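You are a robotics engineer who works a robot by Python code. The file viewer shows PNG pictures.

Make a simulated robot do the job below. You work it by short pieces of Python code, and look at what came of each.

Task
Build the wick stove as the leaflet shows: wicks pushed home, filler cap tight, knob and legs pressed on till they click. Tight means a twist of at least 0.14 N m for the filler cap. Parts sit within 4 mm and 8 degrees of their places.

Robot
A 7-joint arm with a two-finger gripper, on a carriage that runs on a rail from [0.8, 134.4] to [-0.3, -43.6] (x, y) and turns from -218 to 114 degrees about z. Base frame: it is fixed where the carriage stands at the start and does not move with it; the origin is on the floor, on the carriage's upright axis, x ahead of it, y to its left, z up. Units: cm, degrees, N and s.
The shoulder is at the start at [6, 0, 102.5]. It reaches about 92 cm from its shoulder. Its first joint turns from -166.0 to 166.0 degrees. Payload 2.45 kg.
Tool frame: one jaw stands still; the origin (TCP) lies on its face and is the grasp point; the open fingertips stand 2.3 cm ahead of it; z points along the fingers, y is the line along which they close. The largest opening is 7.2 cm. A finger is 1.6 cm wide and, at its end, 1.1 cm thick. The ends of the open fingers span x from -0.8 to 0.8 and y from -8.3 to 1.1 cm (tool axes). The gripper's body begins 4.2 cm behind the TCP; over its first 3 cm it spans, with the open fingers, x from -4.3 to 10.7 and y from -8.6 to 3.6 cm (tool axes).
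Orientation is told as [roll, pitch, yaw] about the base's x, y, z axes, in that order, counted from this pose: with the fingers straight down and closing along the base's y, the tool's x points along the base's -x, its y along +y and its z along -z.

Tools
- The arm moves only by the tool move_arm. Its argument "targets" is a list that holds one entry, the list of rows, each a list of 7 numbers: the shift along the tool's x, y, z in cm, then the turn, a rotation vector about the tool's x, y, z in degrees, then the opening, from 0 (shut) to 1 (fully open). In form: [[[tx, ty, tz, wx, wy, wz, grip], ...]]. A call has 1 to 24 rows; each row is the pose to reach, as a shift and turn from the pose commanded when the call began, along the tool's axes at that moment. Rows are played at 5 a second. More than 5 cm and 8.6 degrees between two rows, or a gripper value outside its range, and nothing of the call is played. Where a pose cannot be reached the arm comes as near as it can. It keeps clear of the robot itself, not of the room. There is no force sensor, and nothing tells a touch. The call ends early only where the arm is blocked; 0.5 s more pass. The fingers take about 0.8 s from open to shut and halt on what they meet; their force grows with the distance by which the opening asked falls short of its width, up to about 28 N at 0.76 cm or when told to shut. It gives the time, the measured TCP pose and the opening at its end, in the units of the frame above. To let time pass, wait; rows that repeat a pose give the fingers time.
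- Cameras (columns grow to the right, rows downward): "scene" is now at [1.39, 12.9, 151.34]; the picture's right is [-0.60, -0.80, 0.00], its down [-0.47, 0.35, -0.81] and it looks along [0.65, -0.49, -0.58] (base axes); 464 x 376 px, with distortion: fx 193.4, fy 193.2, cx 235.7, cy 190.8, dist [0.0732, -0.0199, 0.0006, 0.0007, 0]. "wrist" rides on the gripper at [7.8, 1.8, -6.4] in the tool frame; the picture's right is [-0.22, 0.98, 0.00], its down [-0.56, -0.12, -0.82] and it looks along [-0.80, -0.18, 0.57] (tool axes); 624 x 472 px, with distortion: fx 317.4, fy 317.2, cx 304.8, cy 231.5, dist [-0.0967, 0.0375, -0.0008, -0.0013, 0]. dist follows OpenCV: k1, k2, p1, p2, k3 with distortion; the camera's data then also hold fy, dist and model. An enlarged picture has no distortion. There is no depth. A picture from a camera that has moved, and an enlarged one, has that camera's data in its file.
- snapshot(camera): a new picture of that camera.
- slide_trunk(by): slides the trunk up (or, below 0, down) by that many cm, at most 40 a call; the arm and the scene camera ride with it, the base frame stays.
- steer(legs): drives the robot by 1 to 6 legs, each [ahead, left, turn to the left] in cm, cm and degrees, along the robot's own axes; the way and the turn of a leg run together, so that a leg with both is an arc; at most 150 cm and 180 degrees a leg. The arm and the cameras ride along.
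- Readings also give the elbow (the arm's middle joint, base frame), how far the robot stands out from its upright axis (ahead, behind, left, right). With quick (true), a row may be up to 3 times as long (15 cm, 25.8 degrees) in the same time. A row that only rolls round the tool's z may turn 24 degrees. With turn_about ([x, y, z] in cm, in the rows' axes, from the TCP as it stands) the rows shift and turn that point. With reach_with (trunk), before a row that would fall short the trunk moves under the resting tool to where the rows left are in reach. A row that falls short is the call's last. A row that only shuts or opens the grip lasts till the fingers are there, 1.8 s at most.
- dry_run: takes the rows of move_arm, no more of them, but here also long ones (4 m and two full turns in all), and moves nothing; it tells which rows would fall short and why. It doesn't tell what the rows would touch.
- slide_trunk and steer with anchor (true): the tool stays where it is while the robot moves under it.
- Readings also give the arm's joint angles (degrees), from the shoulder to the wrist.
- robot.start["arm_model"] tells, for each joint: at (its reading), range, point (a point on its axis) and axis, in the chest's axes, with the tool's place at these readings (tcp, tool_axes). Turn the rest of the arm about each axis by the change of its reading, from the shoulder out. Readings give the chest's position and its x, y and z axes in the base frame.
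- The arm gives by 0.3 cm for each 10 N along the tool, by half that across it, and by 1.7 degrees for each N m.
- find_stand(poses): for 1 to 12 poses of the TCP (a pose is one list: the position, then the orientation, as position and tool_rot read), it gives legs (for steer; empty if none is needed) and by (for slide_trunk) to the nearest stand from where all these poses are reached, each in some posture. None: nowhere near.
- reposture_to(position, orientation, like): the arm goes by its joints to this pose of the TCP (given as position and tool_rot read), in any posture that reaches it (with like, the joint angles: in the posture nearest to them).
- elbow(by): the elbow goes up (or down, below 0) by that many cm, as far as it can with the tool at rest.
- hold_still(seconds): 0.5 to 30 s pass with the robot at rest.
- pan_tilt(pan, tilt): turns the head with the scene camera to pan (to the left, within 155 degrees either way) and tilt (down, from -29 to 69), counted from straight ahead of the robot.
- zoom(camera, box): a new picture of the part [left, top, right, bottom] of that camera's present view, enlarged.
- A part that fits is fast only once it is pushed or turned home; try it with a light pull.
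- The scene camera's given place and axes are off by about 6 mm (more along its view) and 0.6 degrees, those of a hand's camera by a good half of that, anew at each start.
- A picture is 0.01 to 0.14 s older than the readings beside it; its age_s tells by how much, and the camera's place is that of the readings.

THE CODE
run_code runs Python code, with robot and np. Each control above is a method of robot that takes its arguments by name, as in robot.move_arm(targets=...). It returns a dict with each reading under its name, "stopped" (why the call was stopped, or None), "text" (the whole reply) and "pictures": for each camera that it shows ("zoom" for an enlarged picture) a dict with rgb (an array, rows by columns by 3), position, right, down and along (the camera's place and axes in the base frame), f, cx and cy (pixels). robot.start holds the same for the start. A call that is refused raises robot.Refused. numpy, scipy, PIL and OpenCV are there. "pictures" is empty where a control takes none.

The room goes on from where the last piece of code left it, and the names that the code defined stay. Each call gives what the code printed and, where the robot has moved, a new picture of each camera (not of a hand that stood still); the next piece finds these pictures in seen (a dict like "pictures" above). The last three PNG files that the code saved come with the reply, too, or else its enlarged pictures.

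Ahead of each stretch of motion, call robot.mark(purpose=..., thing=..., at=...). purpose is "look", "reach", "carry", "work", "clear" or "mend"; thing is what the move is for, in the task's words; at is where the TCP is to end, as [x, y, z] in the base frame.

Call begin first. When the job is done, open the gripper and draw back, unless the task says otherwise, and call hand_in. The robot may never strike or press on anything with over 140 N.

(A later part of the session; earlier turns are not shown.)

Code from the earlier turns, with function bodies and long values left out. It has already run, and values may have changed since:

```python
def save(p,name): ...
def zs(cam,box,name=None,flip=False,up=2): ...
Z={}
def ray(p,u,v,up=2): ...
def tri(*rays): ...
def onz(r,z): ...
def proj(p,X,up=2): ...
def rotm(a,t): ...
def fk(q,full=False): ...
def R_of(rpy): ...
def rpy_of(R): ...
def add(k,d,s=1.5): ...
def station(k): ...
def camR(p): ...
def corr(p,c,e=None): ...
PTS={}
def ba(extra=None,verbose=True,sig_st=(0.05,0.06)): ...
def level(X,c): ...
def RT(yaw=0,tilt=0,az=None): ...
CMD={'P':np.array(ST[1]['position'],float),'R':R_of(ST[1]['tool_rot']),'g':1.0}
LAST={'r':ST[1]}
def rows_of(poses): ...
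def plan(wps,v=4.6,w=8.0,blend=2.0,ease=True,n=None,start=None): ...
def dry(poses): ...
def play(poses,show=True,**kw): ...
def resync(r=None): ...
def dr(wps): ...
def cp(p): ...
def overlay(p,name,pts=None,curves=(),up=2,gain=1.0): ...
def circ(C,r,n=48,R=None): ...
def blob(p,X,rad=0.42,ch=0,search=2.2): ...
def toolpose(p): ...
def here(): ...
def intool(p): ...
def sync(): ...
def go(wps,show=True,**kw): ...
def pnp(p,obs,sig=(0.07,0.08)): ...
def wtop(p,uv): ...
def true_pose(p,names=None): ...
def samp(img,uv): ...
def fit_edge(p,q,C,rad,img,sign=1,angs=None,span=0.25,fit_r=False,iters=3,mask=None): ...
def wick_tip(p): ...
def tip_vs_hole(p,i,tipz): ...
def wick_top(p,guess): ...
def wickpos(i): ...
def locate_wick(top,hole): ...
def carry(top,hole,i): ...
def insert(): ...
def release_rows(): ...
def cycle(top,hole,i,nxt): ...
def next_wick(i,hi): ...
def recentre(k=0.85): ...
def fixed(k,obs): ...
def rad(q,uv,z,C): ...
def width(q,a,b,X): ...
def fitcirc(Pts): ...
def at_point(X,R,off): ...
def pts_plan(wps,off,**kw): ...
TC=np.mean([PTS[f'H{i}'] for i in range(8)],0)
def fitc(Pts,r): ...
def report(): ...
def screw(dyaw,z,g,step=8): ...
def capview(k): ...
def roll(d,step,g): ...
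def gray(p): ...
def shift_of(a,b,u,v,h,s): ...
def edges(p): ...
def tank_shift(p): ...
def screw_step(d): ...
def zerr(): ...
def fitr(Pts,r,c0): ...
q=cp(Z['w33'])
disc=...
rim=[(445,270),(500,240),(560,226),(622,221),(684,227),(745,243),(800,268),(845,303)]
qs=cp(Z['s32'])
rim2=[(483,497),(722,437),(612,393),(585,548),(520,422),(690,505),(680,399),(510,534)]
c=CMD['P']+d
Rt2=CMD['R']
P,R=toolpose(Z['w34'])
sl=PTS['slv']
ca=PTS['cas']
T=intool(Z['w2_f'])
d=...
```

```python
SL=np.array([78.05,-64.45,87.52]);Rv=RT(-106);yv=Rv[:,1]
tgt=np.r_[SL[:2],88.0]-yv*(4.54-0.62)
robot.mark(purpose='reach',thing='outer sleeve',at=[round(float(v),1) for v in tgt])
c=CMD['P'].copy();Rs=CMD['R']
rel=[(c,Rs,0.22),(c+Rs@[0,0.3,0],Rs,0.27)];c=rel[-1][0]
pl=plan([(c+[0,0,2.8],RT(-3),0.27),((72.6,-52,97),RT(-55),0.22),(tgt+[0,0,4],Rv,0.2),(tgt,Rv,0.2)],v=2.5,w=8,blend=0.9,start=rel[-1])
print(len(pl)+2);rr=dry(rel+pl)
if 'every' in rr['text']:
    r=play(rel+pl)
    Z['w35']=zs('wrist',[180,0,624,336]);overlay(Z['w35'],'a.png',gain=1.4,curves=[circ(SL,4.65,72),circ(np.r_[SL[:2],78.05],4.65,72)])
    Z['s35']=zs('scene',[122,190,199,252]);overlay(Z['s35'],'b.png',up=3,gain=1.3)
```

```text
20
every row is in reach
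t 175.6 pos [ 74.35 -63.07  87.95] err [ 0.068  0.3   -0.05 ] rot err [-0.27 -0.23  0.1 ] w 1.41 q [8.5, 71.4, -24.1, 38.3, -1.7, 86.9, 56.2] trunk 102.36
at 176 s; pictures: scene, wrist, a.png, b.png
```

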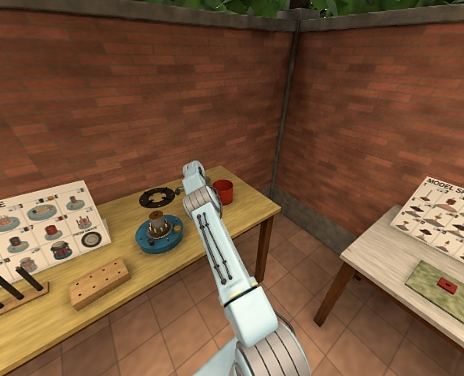

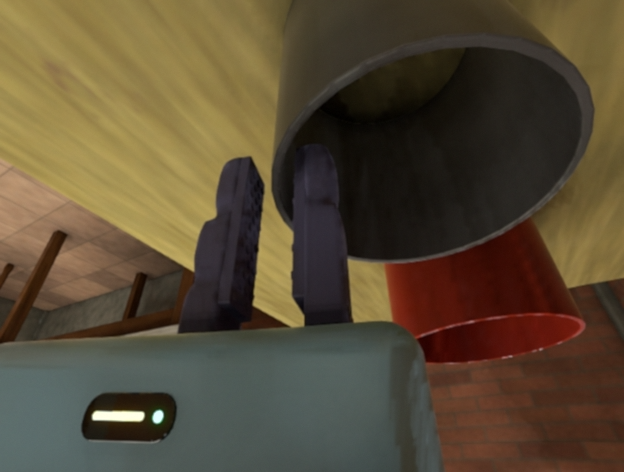

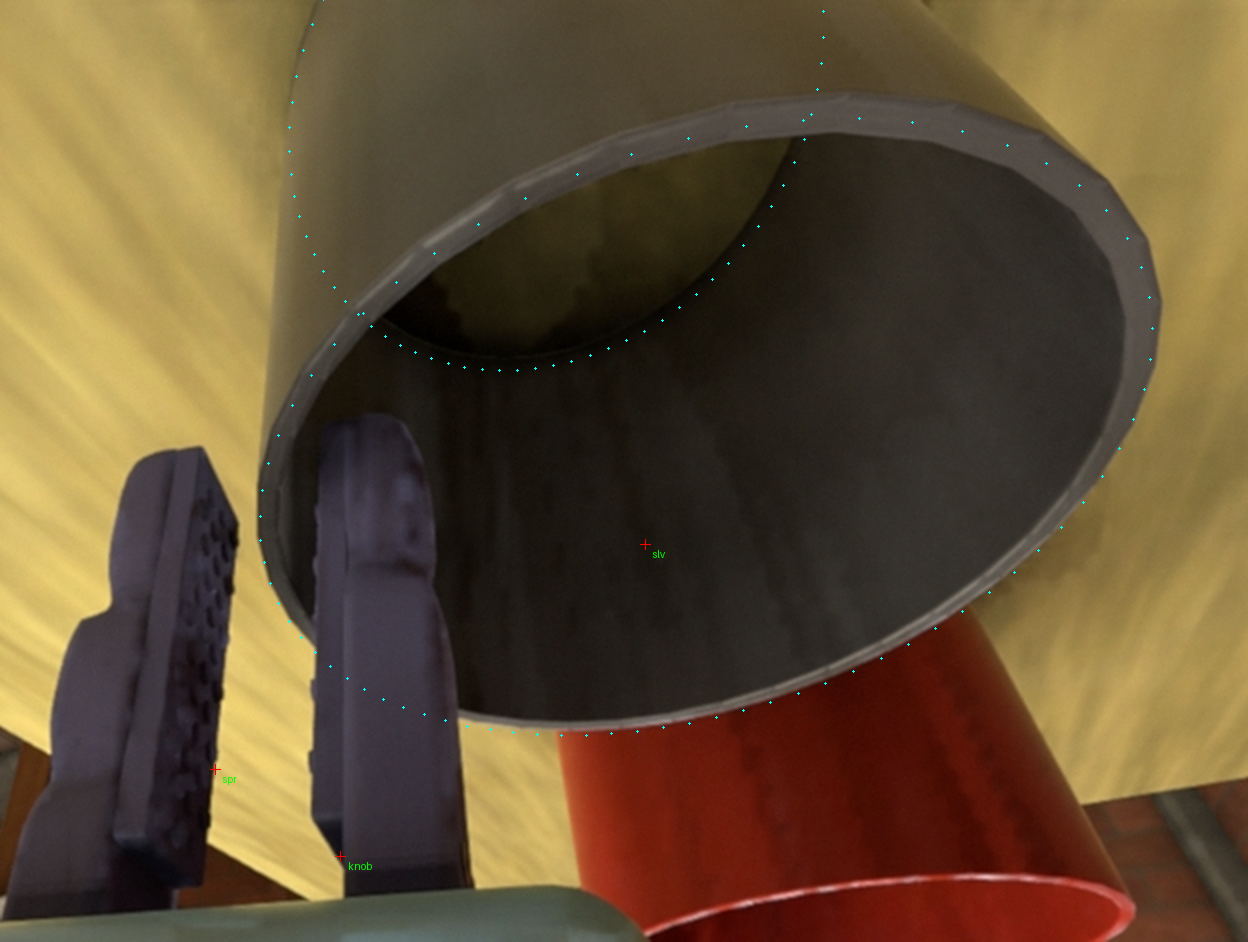

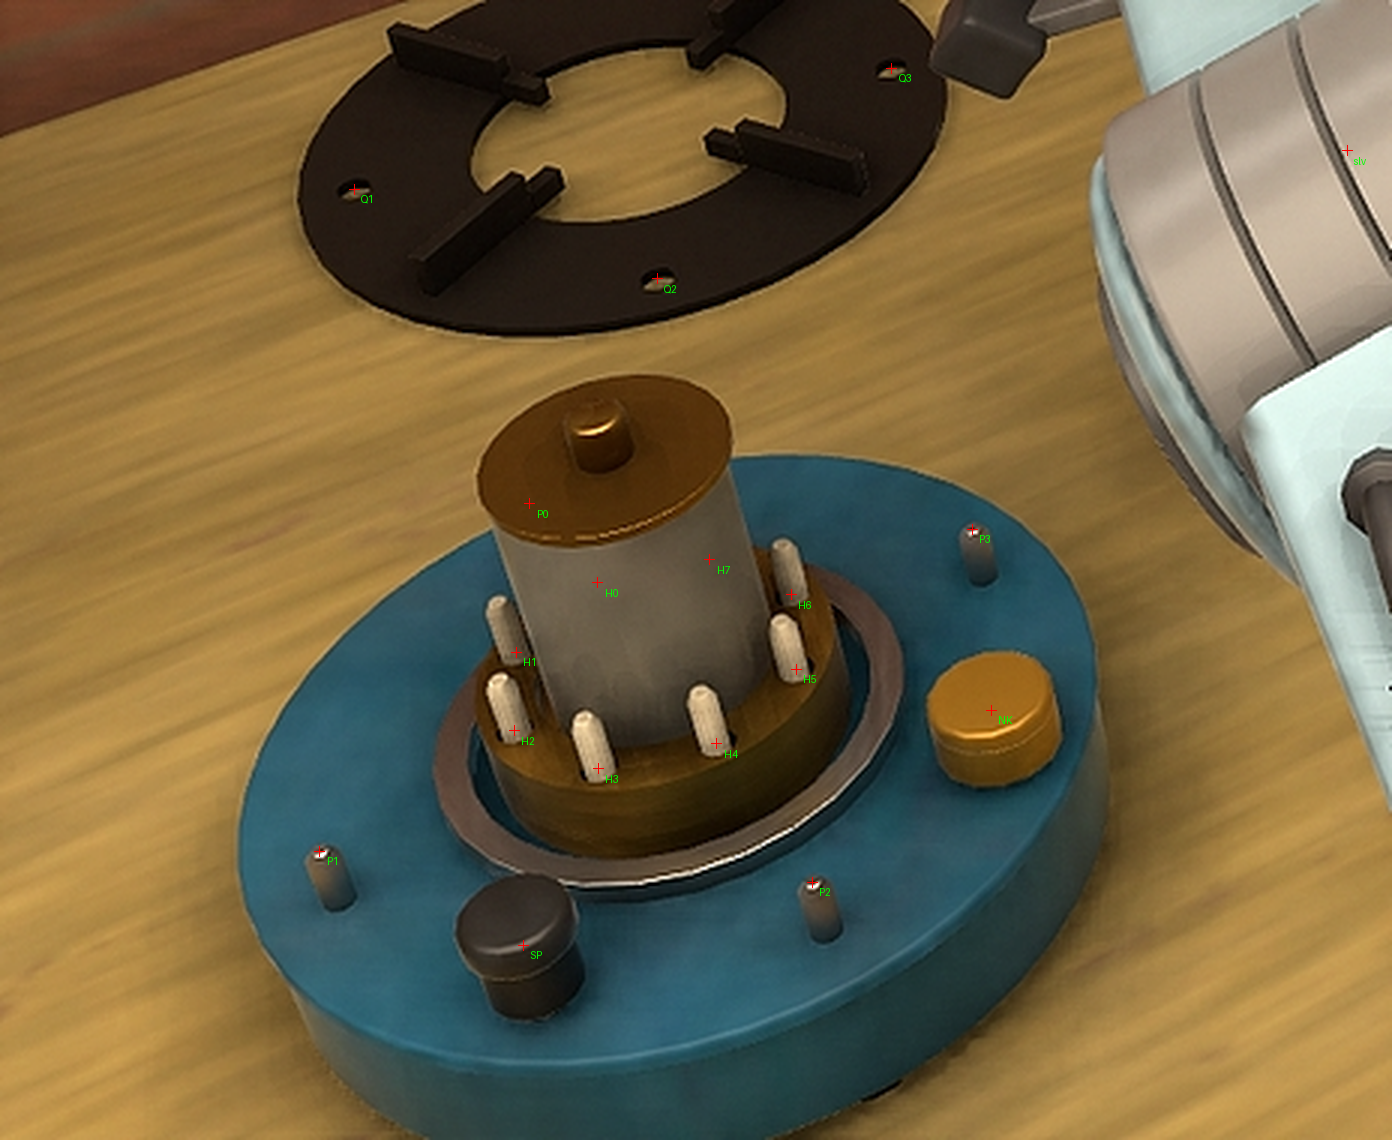

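```python
T=intool(Z['w35']);P,R=toolpose(Z['w35']);print(P,LAST['r']['position'])
inn=[(383,316),(440,265),(520,212),(620,168),(735,140),(832,131),(935,142),(1015,168),(1076,211),(1111,265),(1126,340),(1101,435),(1050,515),(960,597),(860,655),(770,688),(660,712),(560,720),(480,714)]
out=[(850,93),(955,102),(1045,131),(1108,180),(1147,238),(1162,305),(1152,370),(258,520),(270,590),(560,730),(700,715)]
botin=[(400,328),(450,348),(510,355),(570,347),(640,320),(700,278),(750,220),(790,145)]
for z in (0.3,0.4,0.5,0.6):
    print(z,fitcirc([onz(ray(T,*uv),z) for uv in inn]),fitcirc([onz(ray(T,*uv),z) for uv in out]),fitr([onz(ray(T,*uv),z+9.47) for uv in botin],4.42,[0,4]))
Z['w35_cas']=zs('wrist',[370,200,624,390])
```

```text
[ 74.379 -62.981  87.892] [74.35, -63.07, 87.95]
0.3 (array([-0.087,  3.934,  4.298]), np.float64(0.07705455342230394)) (array([-0.088,  3.889,  4.571]), np.float64(0.034663993067825416)) (array([-0.132,  3.937]), np.float64(0.04))
0.4 (array([-0.205,  3.963,  4.363]), np.float64(0.07822252370585847)) (array([-0.206,  3.917,  4.64 ]), np.float64(0.03518941909050177)) (array([-0.213,  3.958]), np.float64(0.038))
0.5 (array([-0.322,  3.992,  4.429]), np.float64(0.07939049293362643)) (array([-0.323,  3.946,  4.709]), np.float64(0.03571484532572544)) (array([-0.294,  3.979]), np.float64(0.046))
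0.6 (array([-0.44 ,  4.021,  4.494]), np.float64(0.0805584631955858)) (array([-0.441,  3.974,  4.778]), np.float64(0.03624027214828107)) (array([-0.375,  4.   ]), np.float64(0.058))
at 176 s; pictures: 349_zoom.png
```

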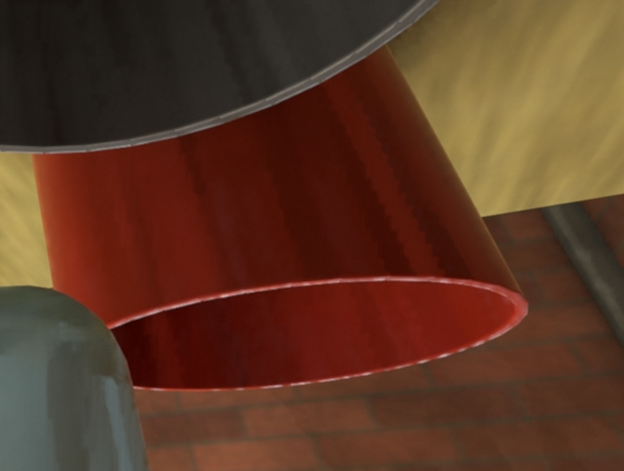

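```python
VT=np.array([0.0,4.38,9.92]);Rv=CMD['R']
g0=CMD['P']+Rv@np.array([-0.26,-0.42,0]);b0=g0+Rv@VT
C0=np.r_[TC[:2],0]-[0.05,0.05,0]
robot.mark(purpose='carry',thing='outer sleeve',at=[round(float(v),1) for v in C0+[0,0,83]-Rv@VT])
rows=[(g0,Rv,0.12),(g0,Rv,0.0),(g0,Rv,0.0)]
rows+=pts_plan([(b0+[-0.3,0,4],Rv),((75,-60,93.5),Rv),((73.5,-53,95.4),Rv),(C0+[0,0,95.6],Rv),(C0+[0,0,88],Rv)],VT,v=3.4,blend=1.3,start=(b0,Rv,0.0))
print(len(rows));rr=dry(rows)
if 'every' in rr['text']:
    r=play(rows)
    Z['w36']=zs('wrist',[180,0,624,336]);P,R=toolpose(Z['w36']);overlay(Z['w36'],'a.png',gain=1.6,curves=[circ(P+R@(VT-[0,0,9.47]),4.68,72,R),circ(P+R@VT,4.4,72,R),circ(P+R@VT,4.68,72,R)])
    Z['s36']=zs('scene',[122,190,199,252]);overlay(Z['s36'],'b.png',up=3,gain=1.3,curves=[circ(P+R@VT,4.68,72,R)])
```

```text
18
every row is in reach
t 179.9 pos [ 67.91 -40.59  97.82] err [ 0.045 -0.065 -0.1  ] rot err [-0.27 -0.23  0.1 ] w 0.02 q [-18.2, 48.8, -28.5, 72.1, 1.7, 76.1, 72.2] trunk 102.38
at 180 s; pictures: scene, wrist, a.png, b.png
```

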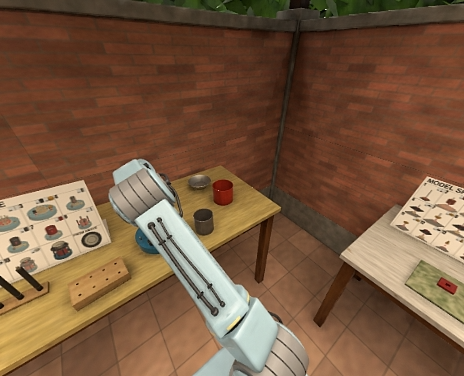

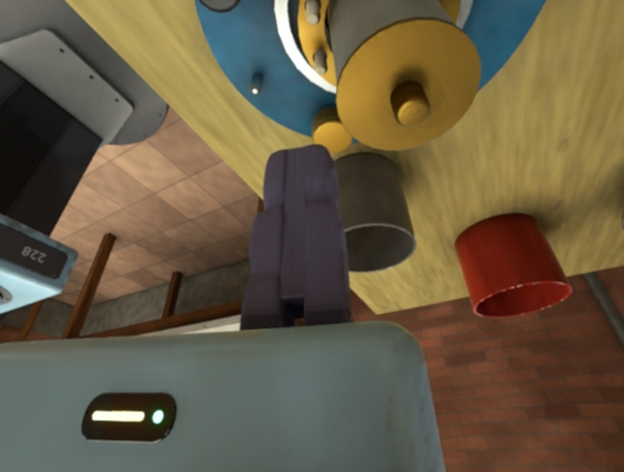

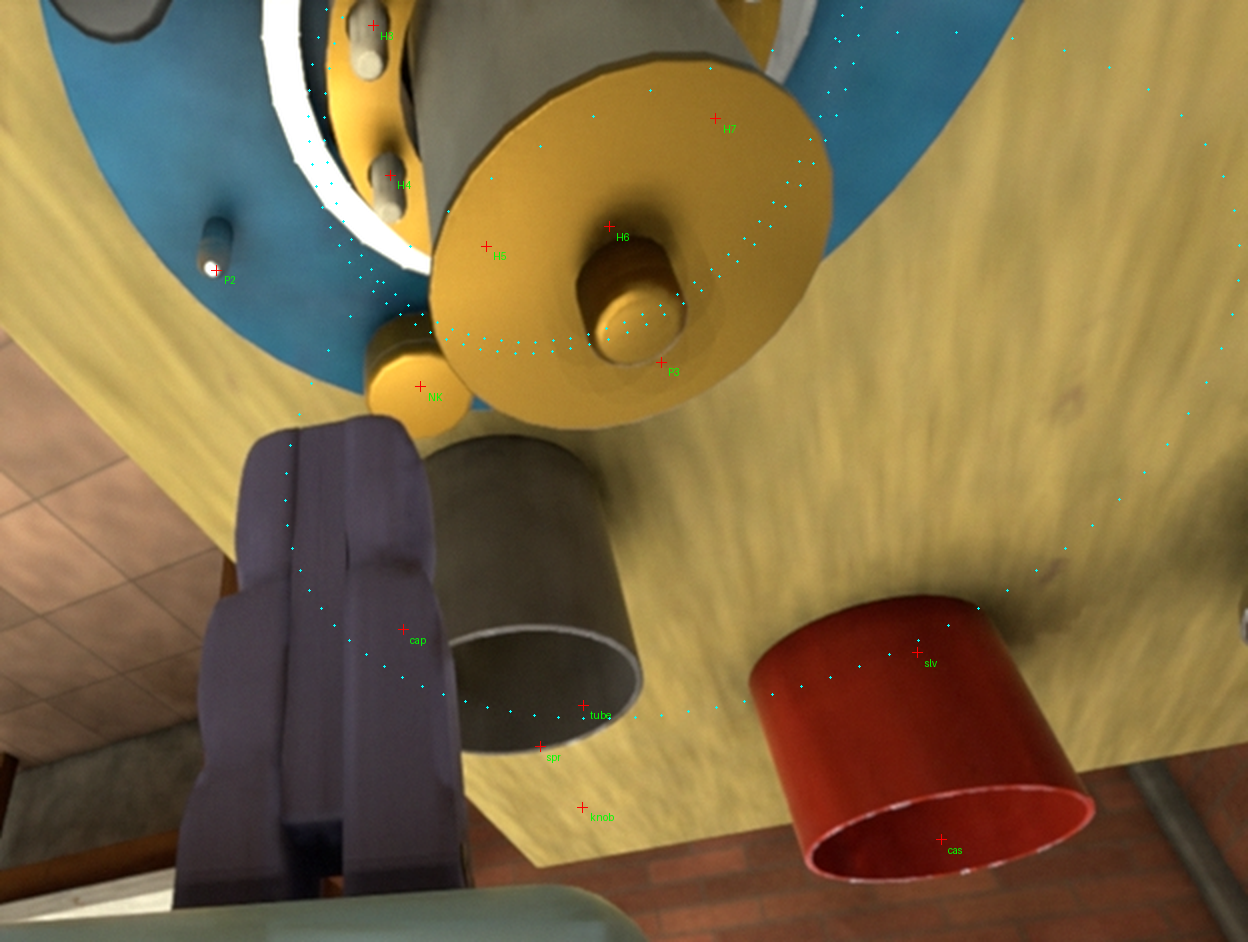

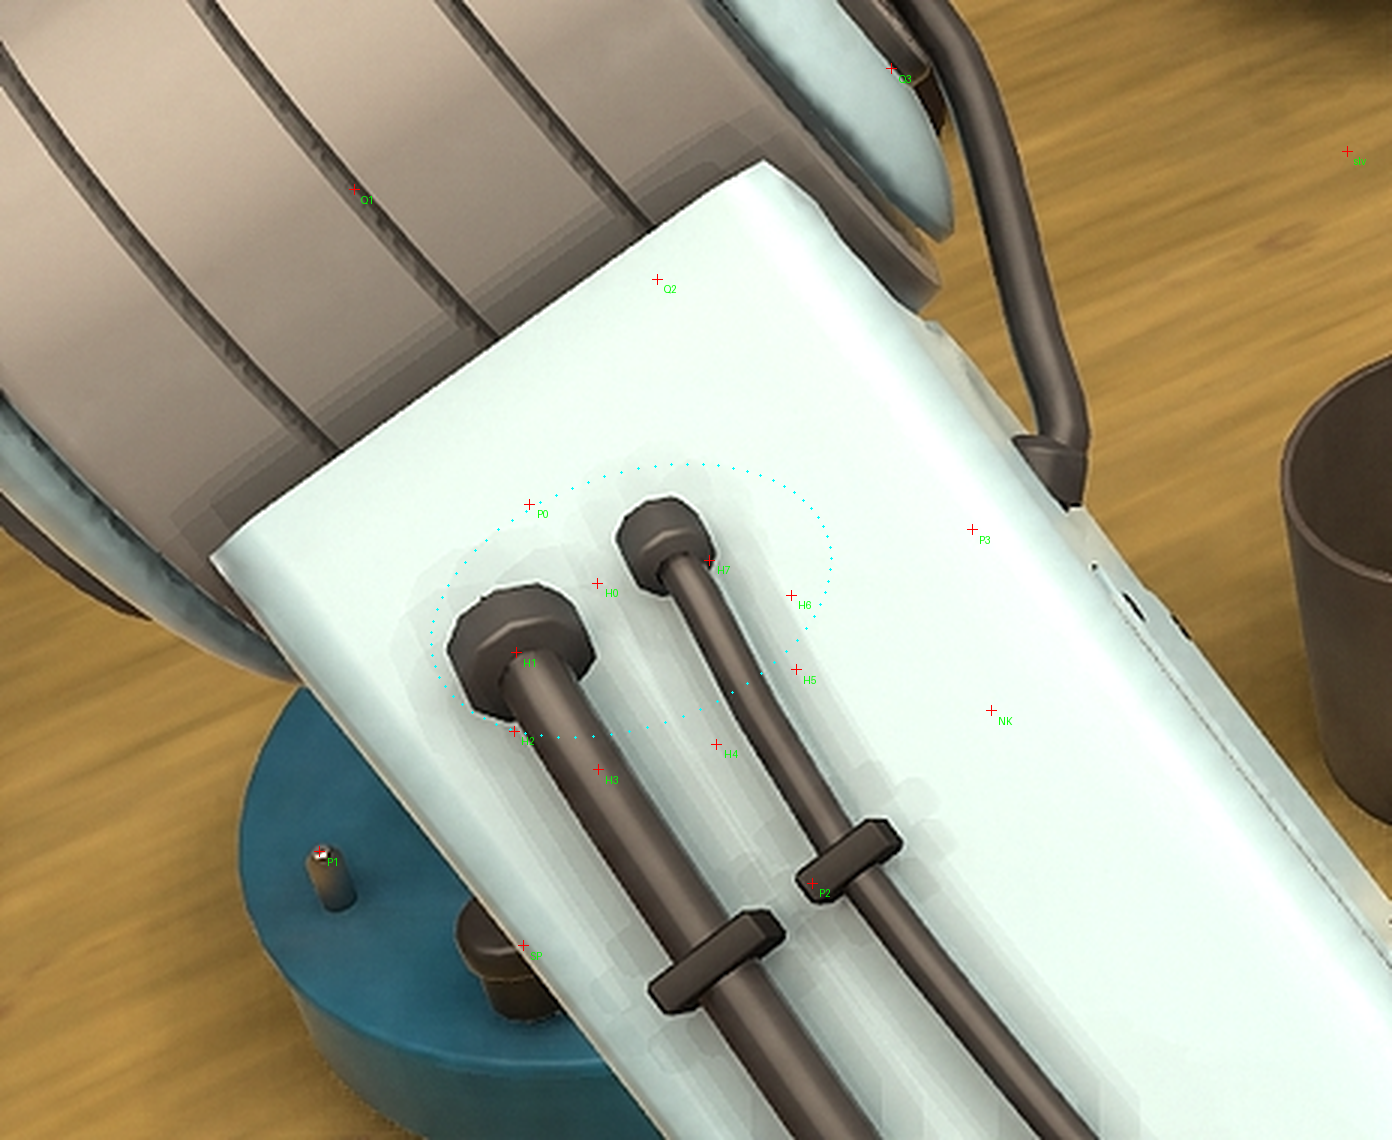

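```python
r=robot.snapshot(camera='wrist'); print(r['text'][:1500])
from PIL import Image
pw=r['pictures']['wrist']
Image.fromarray(pw['rgb']).resize((1248,944),Image.LANCZOS).save('w_now.png')
r2=robot.snapshot(camera='scene'); ps=r2['pictures']['scene']
Image.fromarray(ps['rgb']).resize((1392,1128),Image.LANCZOS).save('s_now.png')
import inspect
```

```text
taken
at 180 s; pictures: w_now.png, s_now.png
```

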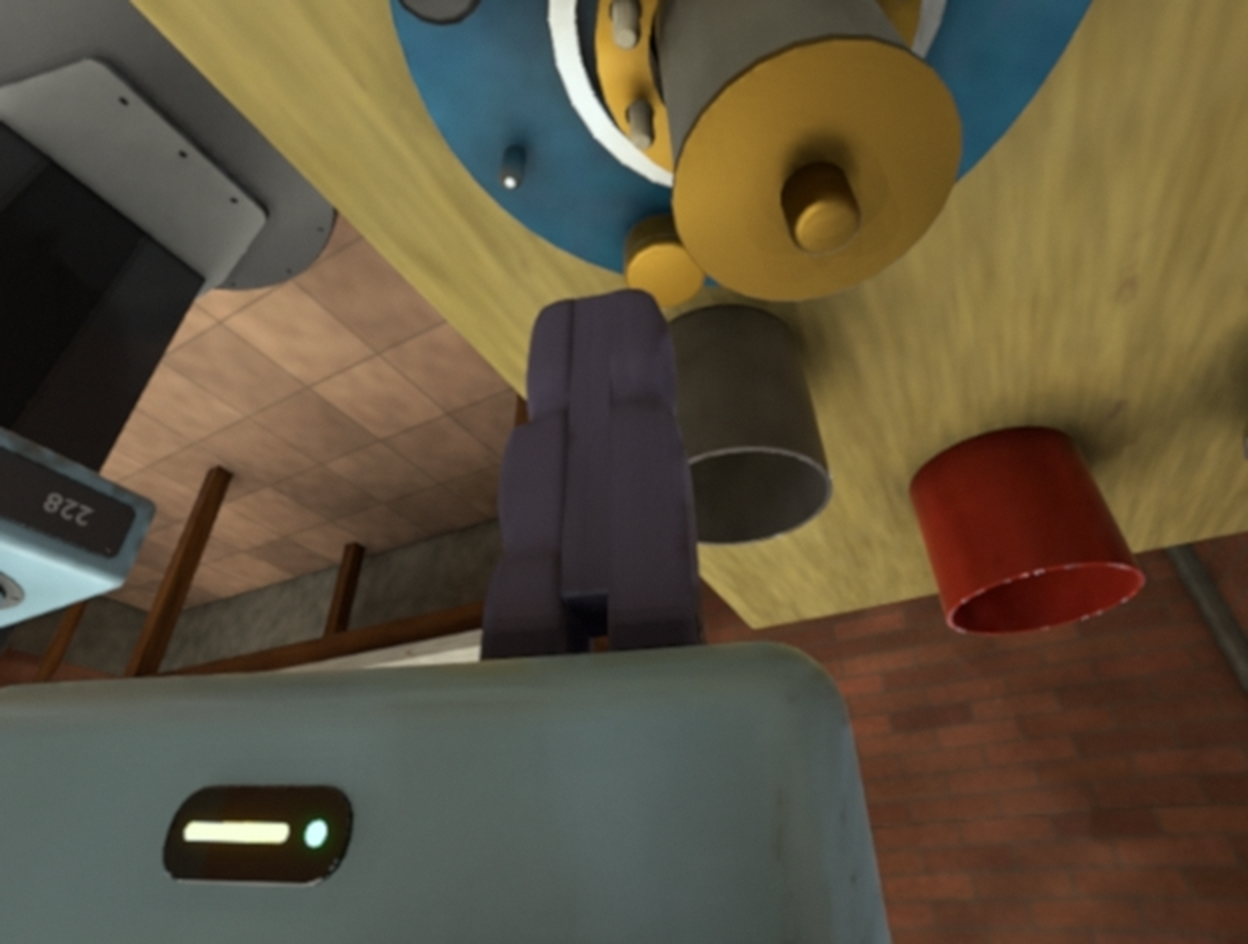

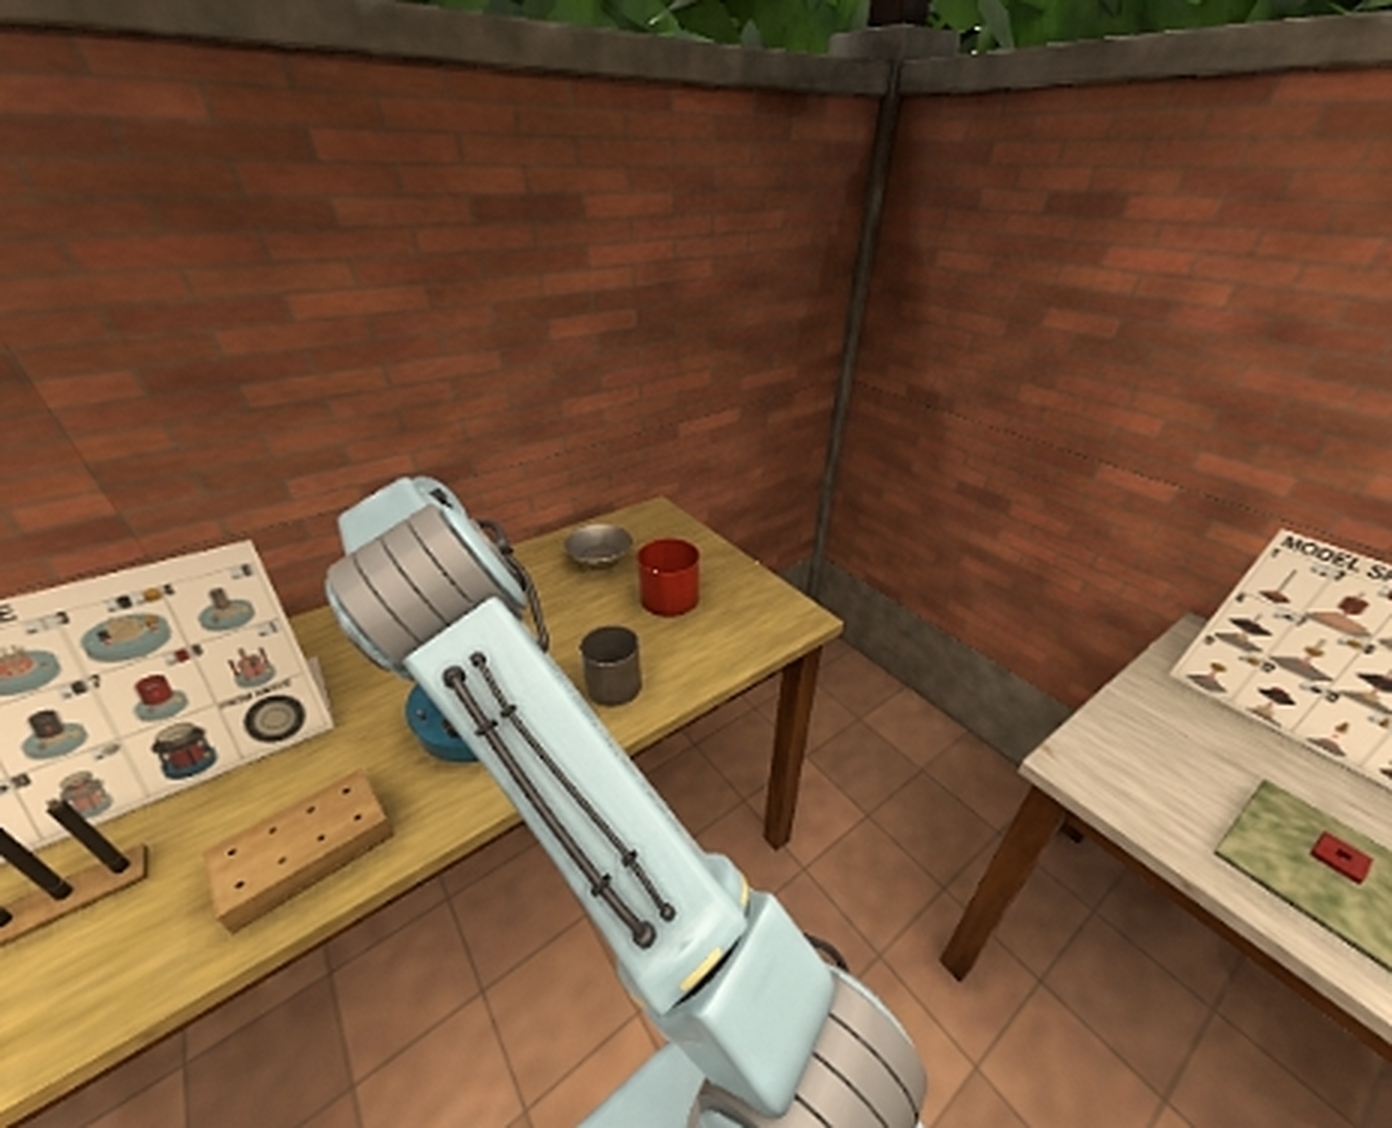

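```python
Z['w37_sl']=zs('wrist',[310,140,470,300],'a.png')
Z['s37_sl']=zs('scene',[183,170,243,240],'b.png')
print(Z['w37_sl']['rgb'].shape,Z['s37_sl']['rgb'].shape)
print(PTS)
```

```text
(471, 624, 3) (380, 464, 3)
{'B0': array([ 61.244, -22.414,  81.969]), 'B1': array([ 61.003, -18.421,  81.969]), 'B2': array([ 60.759, -14.414,  81.969]), 'B3': array([ 60.506, -10.428,  81.968]), 'B4': array([ 66.251, -22.118,  81.968]), 'B5': array([ 66.016, -18.127,  81.971]), 'B6': array([ 65.754, -14.132,  81.972]), 'B7': array([ 65.499, -10.138,  81.967]), 'H0': array([ 75.718, -41.473,  85.49 ]), 'H1': array([ 74.512, -38.999,  85.488]), 'H2': array([ 71.896, -38.087,  85.487]), 'H3': array([ 69.433, -39.297,  85.488]), 'H4': array([ 68.518, -41.887,  85.486]), 'H5': array([ 69.757, -44.373,  85.484]), 'H6': array([ 72.352, -45.273,  85.484]), 'H7': array([ 74.818, -44.068,  85.492]), 'K0': array([ 58.943, -25.03 ,  81.938]), 'K1': array([ 59.011, -25.032,  78.053]), 'K2': array([57.942, -8.159, 78.029]), 'K3': array([ 68.711, -24.463,  81.983]), 'L0': array([73.719,  0.803, 92.75 ]), 'L1': array([73.814,  5.751, 92.758]), 'NK': array([ 66.542, -47.95 ,  84.483]), 'P0': array([ 80.602, -41.179,  84.713]), 'P1': array([ 71.624, -33.203,  84.716]), 'P2': array([ 63.657, -42.21 ,  84.722]), 'P3': array([ 72.661, -50.177,  84.711]), 'Q1': array([106.178, -42.551,  78.406]), 'Q2': array([ 95.913, -48.769,  78.405]), 'Q3': array([102.102, -59.058,  78.405]), 'Q4': array([112.426, -52.848,  78.407]), 'SP': array([ 65.85 , -36.13 ,  84.748]), 'T0': array([ 61.236, -22.421,  87.334]), 'T1': array([ 60.995, -18.425,  87.331]), 'T2': array([ 60.747, -14.442,  87.332]), 'T3': array([ 60.508, -10.445,  87.336]), 'T4': array([ 66.191, -22.116,  87.336]), 'T5': array([ 65.975, -18.132,  87.333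]), 'T6': array([ 65.728, -14.145,  87.333]), 'T7': array([ 65.515, -10.146,  87.328]), 'bowl': array([ 99.347, -77.236,  82.447]), 'cap': array([ 58.446, -64.359,  79.637]), 'cas': array([ 78.85 , -81.84 ,  88.401]), 'knob': array([ 60.688, -88.117,  80.284]), 'slv': array([ 77.972, -64.465,  87.452]), 'spr': array([ 60.837, -78.342,  80.236]), 'tube': array([ 66.536, -63.185,  86.957])}
at 180 s; pictures: a.png, b.png
```

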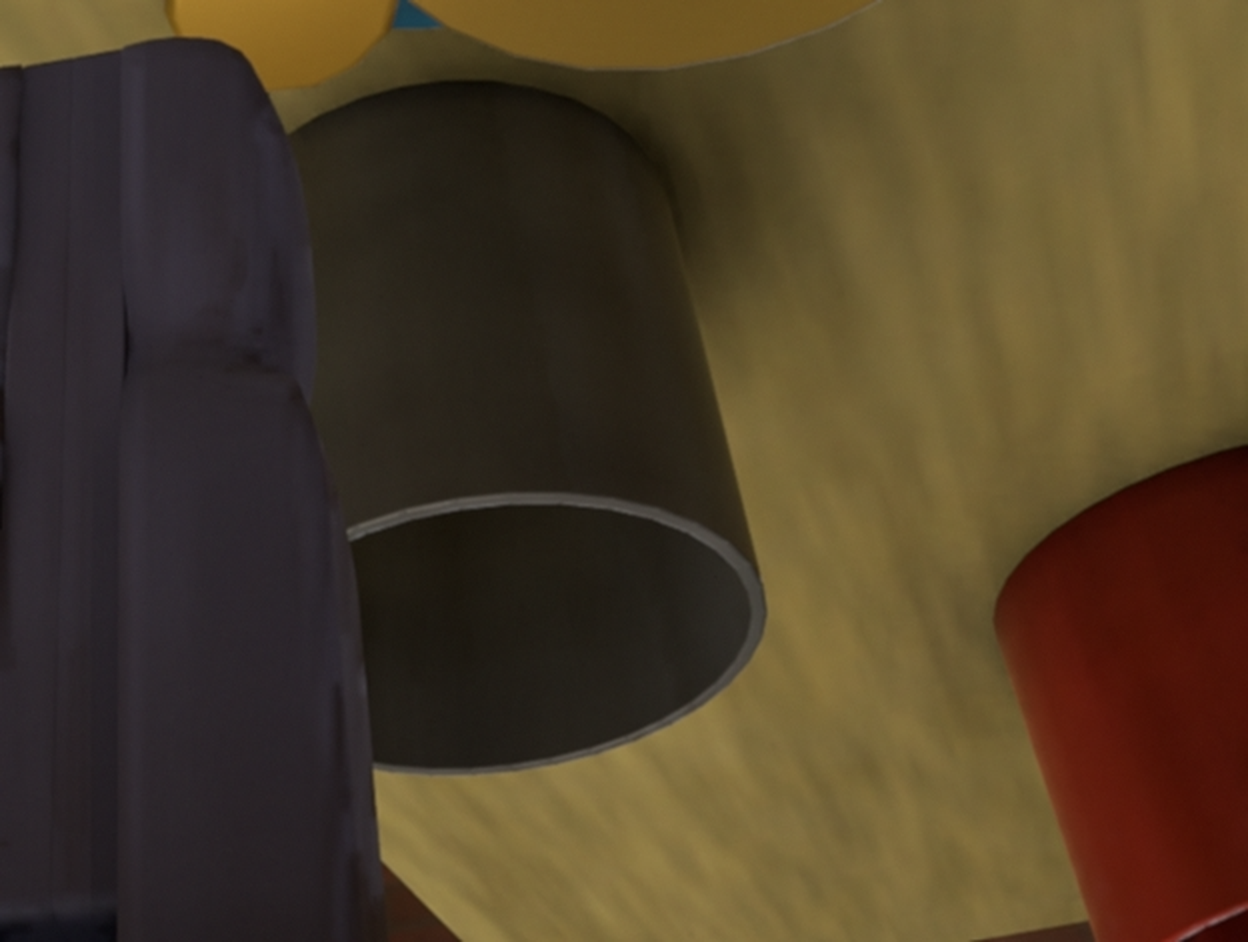

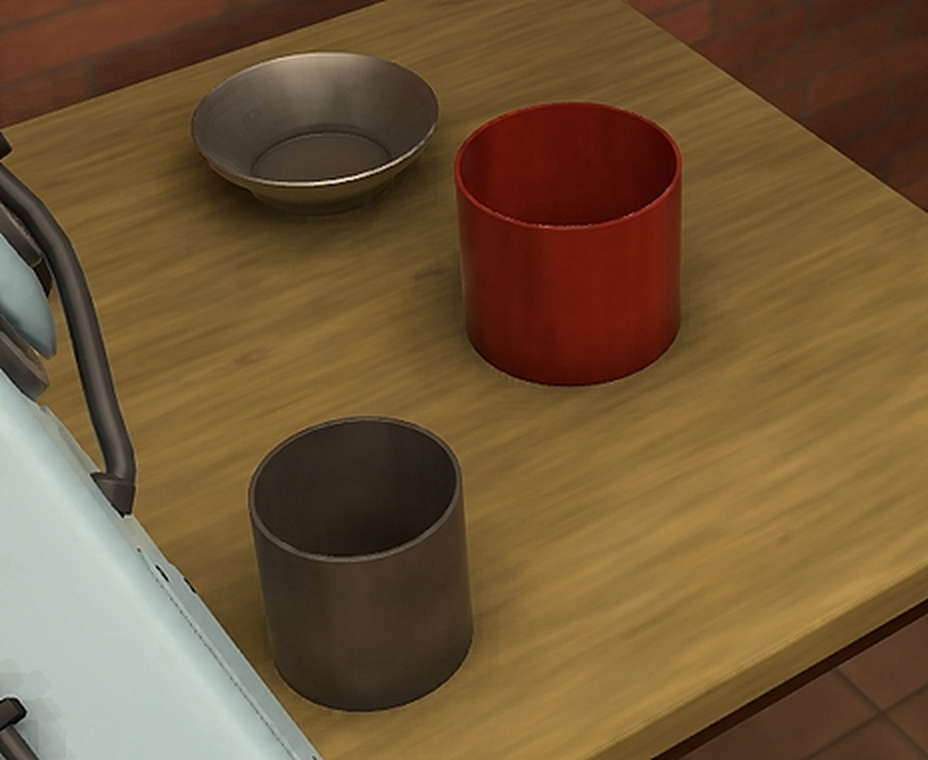

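```python
q=cp(Z['w37_sl'])
rim=[(350,535),(420,511),(540,497),(650,511),(720,545),(759,608),(720,685),(620,741),(480,771),(380,767)]
for z in (87.3,87.5,87.7):
    print(z,fitcirc([onz(ray(q,u,v),z) for u,v in rim]))
base=[(290,133),(370,94),(480,81),(570,99),(640,145)]
print('base',fitr([onz(ray(q,u,v),78.05) for u,v in base],4.68,(63,-64)))
qs=cp(Z['s37_sl'])
rim2=[(251,497),(275,452),(365,418),(430,436),(461,482),(430,533),(345,559),(280,540)]
print('scene',fitcirc([onz(ray(qs,u,v),87.5) for u,v in rim2]))
rimc=[(457,170),(490,122),(570,103),(650,124),(682,165),(640,212),(565,227),(490,209)]
print('casing',fitcirc([onz(ray(qs,u,v),88.4) for u,v in rimc]))
rimb=[(192,130),(240,76),(330,53),(400,68),(438,110),(390,165),(300,184),(225,170)]
print('bowl',fitcirc([onz(ray(qs,u,v),82.45) for u,v in rimb]))
print(robot.start['arm_model'])
print(LAST['r']['text'])
```

```text
87.3 (array([ 64.506, -60.785,   4.592]), np.float64(0.04058795080219291))
87.5 (array([ 64.594, -60.46 ,   4.537]), np.float64(0.04010240896630357))
87.7 (array([ 64.683, -60.134,   4.482]), np.float64(0.039616867123728916))
base (array([ 64.552, -60.503]), np.float64(0.029))
scene (array([ 64.55 , -60.691,   4.547]), np.float64(0.11120974117148563))
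casing (array([ 78.996, -81.99 ,   5.923]), np.float64(0.17741669991820697))
bowl (array([ 99.504, -77.404,   7.239]), np.float64(0.18875015203837808))
{'at': [103.81, 13.97, 31.66, 112.8, -26.55, 65.1, -85.58], 'range': [[-164.0, 164.0], [-84.0, 118.0], [-147.0, 147.0], [2.0, 147.0], [-164.0, 164.0], [-164.0, 164.0], [-172.0, 172.0]], 'point': [[6.0, 0.0, -16.84], [6.0, 0.0, 0.0], [5.3, -2.85, 11.82], [4.86, -13.07, 38.6], [8.34, -23.2, 35.85], [15.18, -40.04, 23.39], [15.18, -40.04, 16.39]], 'axis': [[0.0, 0.0, -1.0], [0.9711, -0.2386, 0.0], [-0.0576, -0.2345, 0.9704], [0.9481, 0.2915, 0.1267], [0.3105, -0.7641, -0.5655], [0.8634, 0.0664, -0.5001], [0.0001, -0.0005, -1.0]], 'slides': [False, False, False, False, False, False, False], 'tcp': [15.18, -40.04, 5.23], 'tool_axes': [[-1.0, 0.0001, -0.0001], [0.0001, 1.0, -0.0005], [0.0001, -0.0005, -1.0]]}
time_s: 179.9
position: [67.91, -40.59, 97.82]
tool_rot: [0.3, -0.2, -105.9]
gripper_width: 0.02
joint angles: [-18.2, 48.8, -28.5, 72.1, 1.7, 76.1, 72.2]
elbow: [37.51, -34.97, 126.73]
joints allow a turn about the tool's z of: [170.0, -280.0]
trunk travel left (down, up): [-50.8, 8.2]
robot x, y, heading: [-0.38, -43.08, -0.7]
stands out: [74.4, 22.8, 198.8, 21.9]
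chest position: [-0.25, -43.34, 102.38]
chest axes: [[0.9999, -0.0107, 0.0001], [0.0107, 0.9999, 0.0], [-0.0001, 0.0, 1.0]]
head pan, tilt: [-36.9, 35.6]
at 180 s; pictures: none, as the robot has not moved
```

```python
C_old=np.array([77.97,-64.47,83]);out=[]
for k,p in Z.items():
    try:
        q=cp(p);X=C_old-q['position']
        if X@q['along']<=0: continue
        u,v=proj(q,C_old,1);H,W=p['rgb'].shape[:2]
        if 0<u<W and 0<v<H: out.append((round(float(q['f']/(X@q['along'])),1),k,np.round(q['position'],1).tolist(),int(u),int(v)))
    except Exception as e: pass
for o in sorted(out,reverse=True): print(o)
Z['w37_top']=zs('wrist',[290,0,510,166])
overlay(Z['w37_top'],'a.png',gain=1.2,curves=[circ([72.225,-41.83,92.3],2.89,72)])
Image.fromarray(np.clip(Z['w35']['rgb']*2.2,0,255).astype(np.uint8)).resize((1248,942),Image.LANCZOS).save('b.png')
Image.fromarray(np.clip(Z['w37_sl']['rgb']*3.5,0,255).astype(np.uint8)).resize((1248,942),Image.LANCZOS).save('c.png')
```

```text
(33.3, 'w35', [78.4, -56.1, 94.2], 291, 160)
(27.3, 'w24_r', [69.2, -40.0, 92.3], 223, 224)
(27.2, 'w16_tube', [60.5, -42.3, 92.8], 528, 391)
(26.1, 'w17_r', [72.0, -41.5, 92.7], 480, 209)
(22.3, 'w33_r', [64.5, -39.1, 101.9], 151, 186)
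(19.9, 'w29', [60.6, -56.0, 91.7], 441, 397)
(15.4, 'w1_far', [6.7, -81.4, 113.9], 348, 287)
(15.1, 'w11_right', [61.3, -39.8, 101.5], 156, 288)
(14.2, 'w_parts', [7.5, -38.0, 113.9], 531, 286)
(13.1, 'w36', [71.9, -33.6, 104.0], 435, 278)
(11.2, 's7', [0.6, -30.4, 151.7], 453, 90)
(11.2, 's5', [0.7, -30.4, 151.7], 453, 89)
(11.2, 's4', [0.7, -30.4, 151.7], 454, 89)
(11.2, 's36', [0.7, -30.4, 151.7], 454, 89)
(11.2, 's35', [0.7, -30.4, 151.6], 454, 89)
(11.2, 's34', [0.7, -30.4, 151.6], 454, 89)
(11.2, 's33', [0.7, -30.4, 151.6], 454, 89)
(11.2, 's32', [0.7, -30.4, 151.6], 454, 89)
(11.2, 's31', [0.6, -30.4, 151.7], 453, 89)
(11.2, 's30', [0.7, -30.4, 151.6], 453, 89)
(11.2, 's29', [0.7, -30.4, 151.6], 375, 29)
(11.2, 's27', [0.6, -30.5, 151.7], 453, 29)
(11.2, 's26', [0.7, -30.4, 151.6], 453, 28)
(11.2, 's25', [0.7, -30.4, 151.6], 375, 29)
(11.2, 's23', [0.7, -30.4, 151.6], 375, 29)
(11.2, 's22', [0.7, -30.4, 151.6], 375, 29)
(11.2, 's21', [0.7, -30.4, 151.7], 375, 30)
(11.2, 's1_tank', [0.7, -30.4, 151.7], 454, 29)
(11.2, 's18', [0.6, -30.4, 151.6], 375, 29)
(11.2, 's13', [0.7, -30.4, 151.7], 454, 89)
(11.1, 's20', [0.6, -30.4, 151.8], 375, 31)
(11.1, 's1_far', [0.7, -30.4, 151.7], 376, 272)
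(11.1, 's19', [0.6, -30.4, 151.7], 375, 30)
(11.1, 's17', [0.7, -30.4, 151.7], 375, 30)
(11.1, 's16', [0.6, -30.4, 151.7], 375, 30)
(11.1, 's15', [0.7, -30.4, 151.7], 375, 30)
(11.1, 's14', [0.7, -30.4, 151.7], 375, 30)
(11.0, 's1_parts', [0.7, -30.4, 151.7], 88, 187)
(9.9, 's37_sl', [0.7, -30.4, 151.7], 148, 187)
(9.3, 'f_fix', [7.5, -38.0, 113.9], 180, 400)
(9.2, 's_parts', [0.9, 12.9, 151.7], 109, 181)
(9.1, 's_tank', [0.9, 12.9, 151.7], 319, 31)
(9.1, 's_far', [0.9, 12.9, 151.7], 379, 211)
at 180 s; pictures: a.png, b.png, c.png
```

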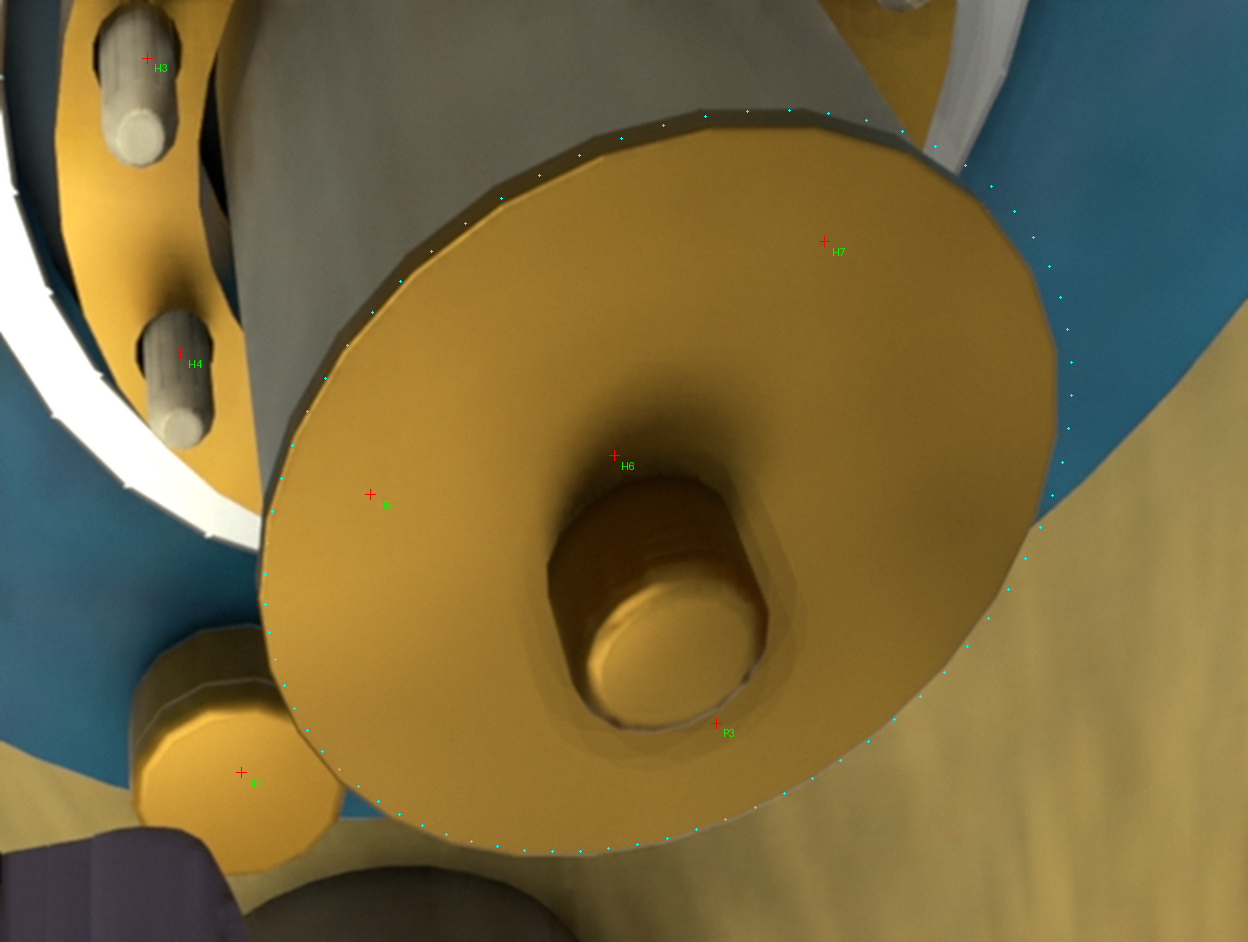

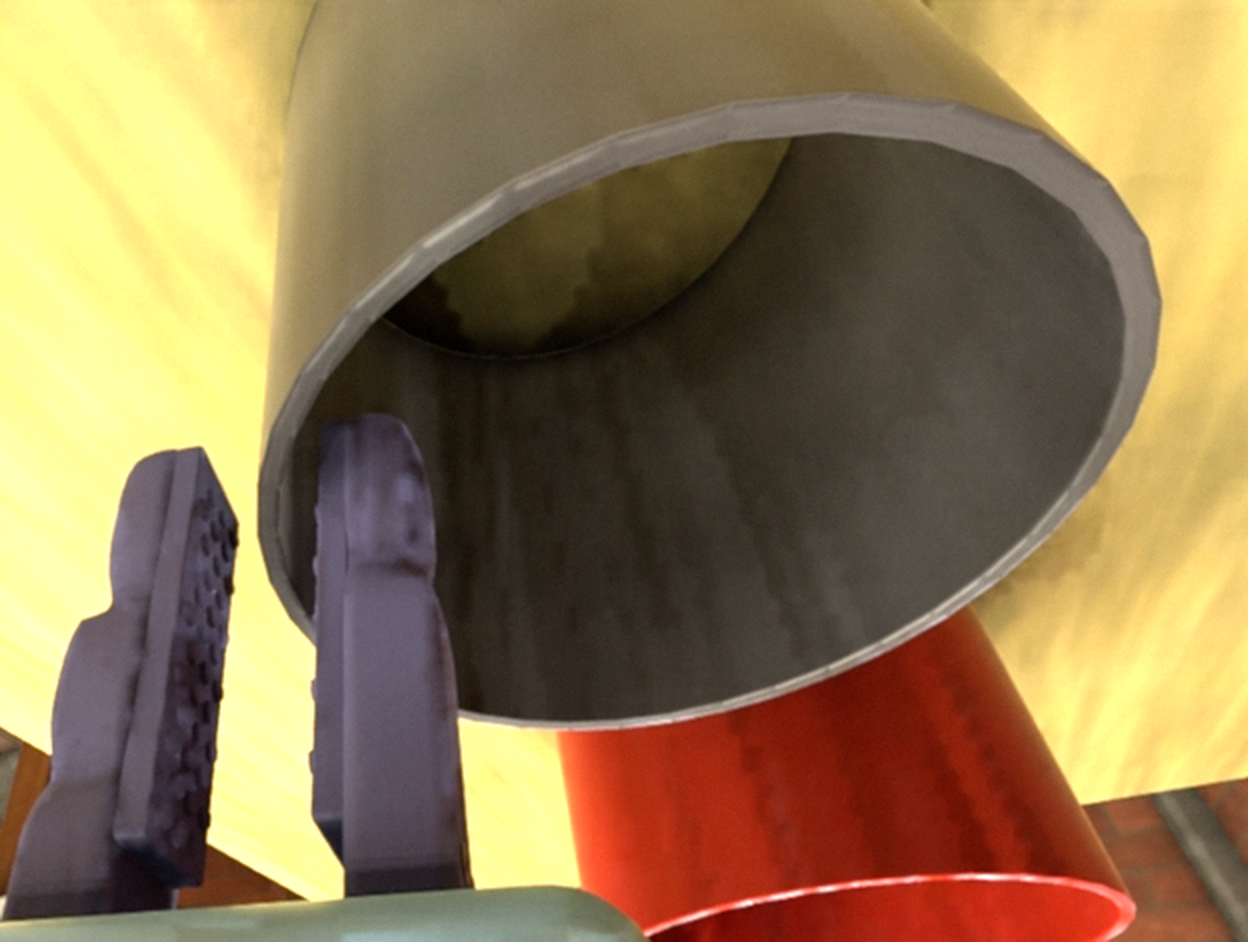

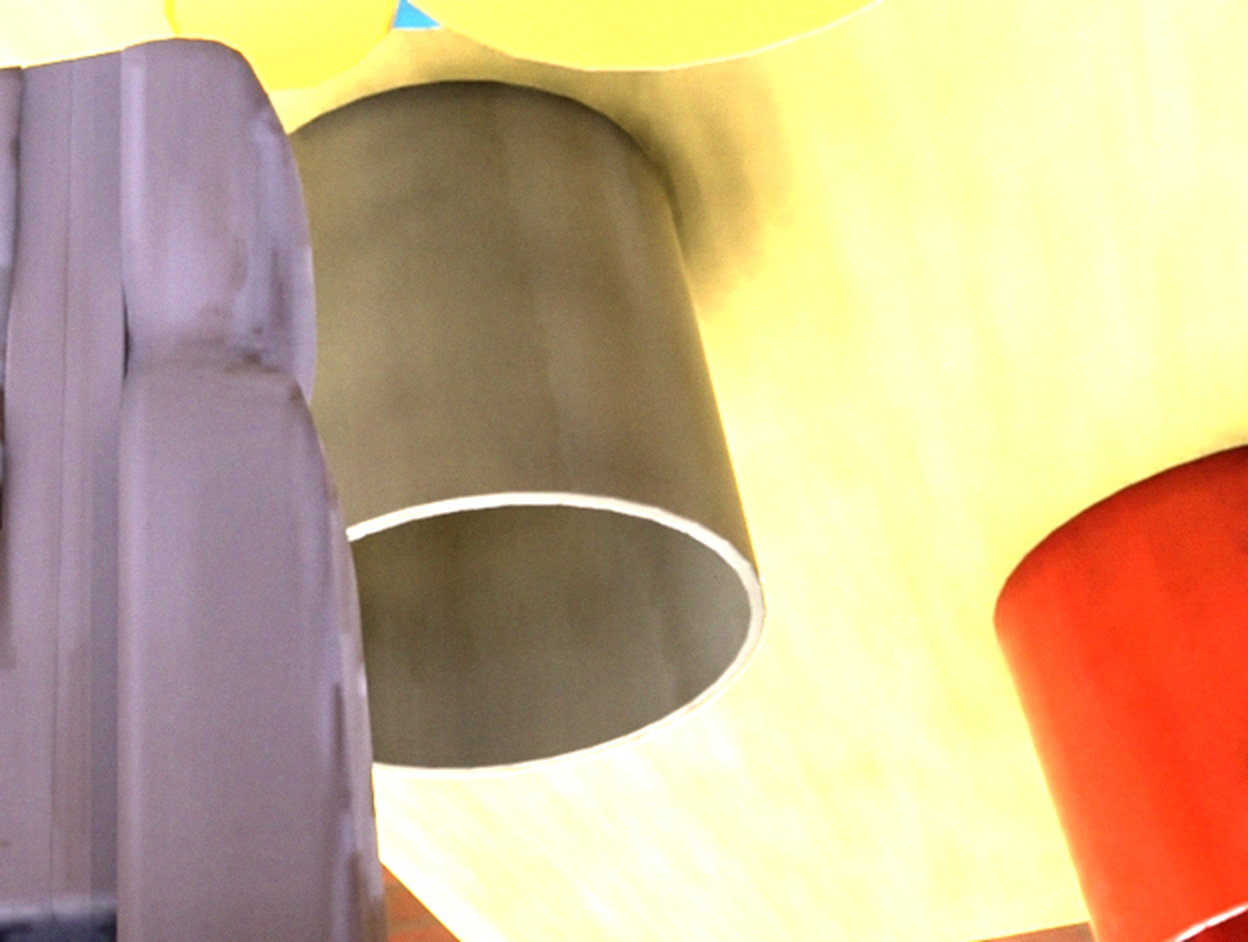

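```python
SC=np.array([64.57,-60.49,87.5]);Rv=RT(-128);yt=Rv[:,1]
OV=3.6
g0=SC-4.37*yt+[0,0,2.27-OV]-[0.05,0.05,0];pre=g0+0.5*yt
robot.mark(purpose='mend',thing='outer sleeve',at=[round(float(v),1) for v in g0])
rows=plan([((63.5,-52,96.2),RT(-120),0.25),(pre+[0,0,6],Rv,0.28),(pre+[0,0,1.0],Rv,0.28),(g0+0.1*yt,Rv,0.25)],v=3.6,blend=1.3)
rows+=[(g0,Rv,0.1),(g0,Rv,0.0),(g0,Rv,0.0)]
print(len(rows));rr=dry(rows)
if 'every' in rr['text']:
    r=play(rows)
    Z['w38']=zs('wrist',[180,0,624,336]);P,R=toolpose(Z['w38'])
    overlay(Z['w38'],'a.png',gain=2.0,curves=[circ(SC,4.68,72),circ(SC,4.4,72),circ(SC-[0,0,9.45],4.4,72)])
```

```text
13
every row is in reach
t 183.4 pos [ 61.24 -57.69  86.13] err [ 0.164  0.16  -0.04 ] rot err [ 0.08 -0.06 -0.  ] w 0.3 q [-4.4, 52.7, -29.8, 90.0, 18.9, 54.1, 74.0] trunk 102.38
at 183 s; pictures: scene, wrist, a.png
```

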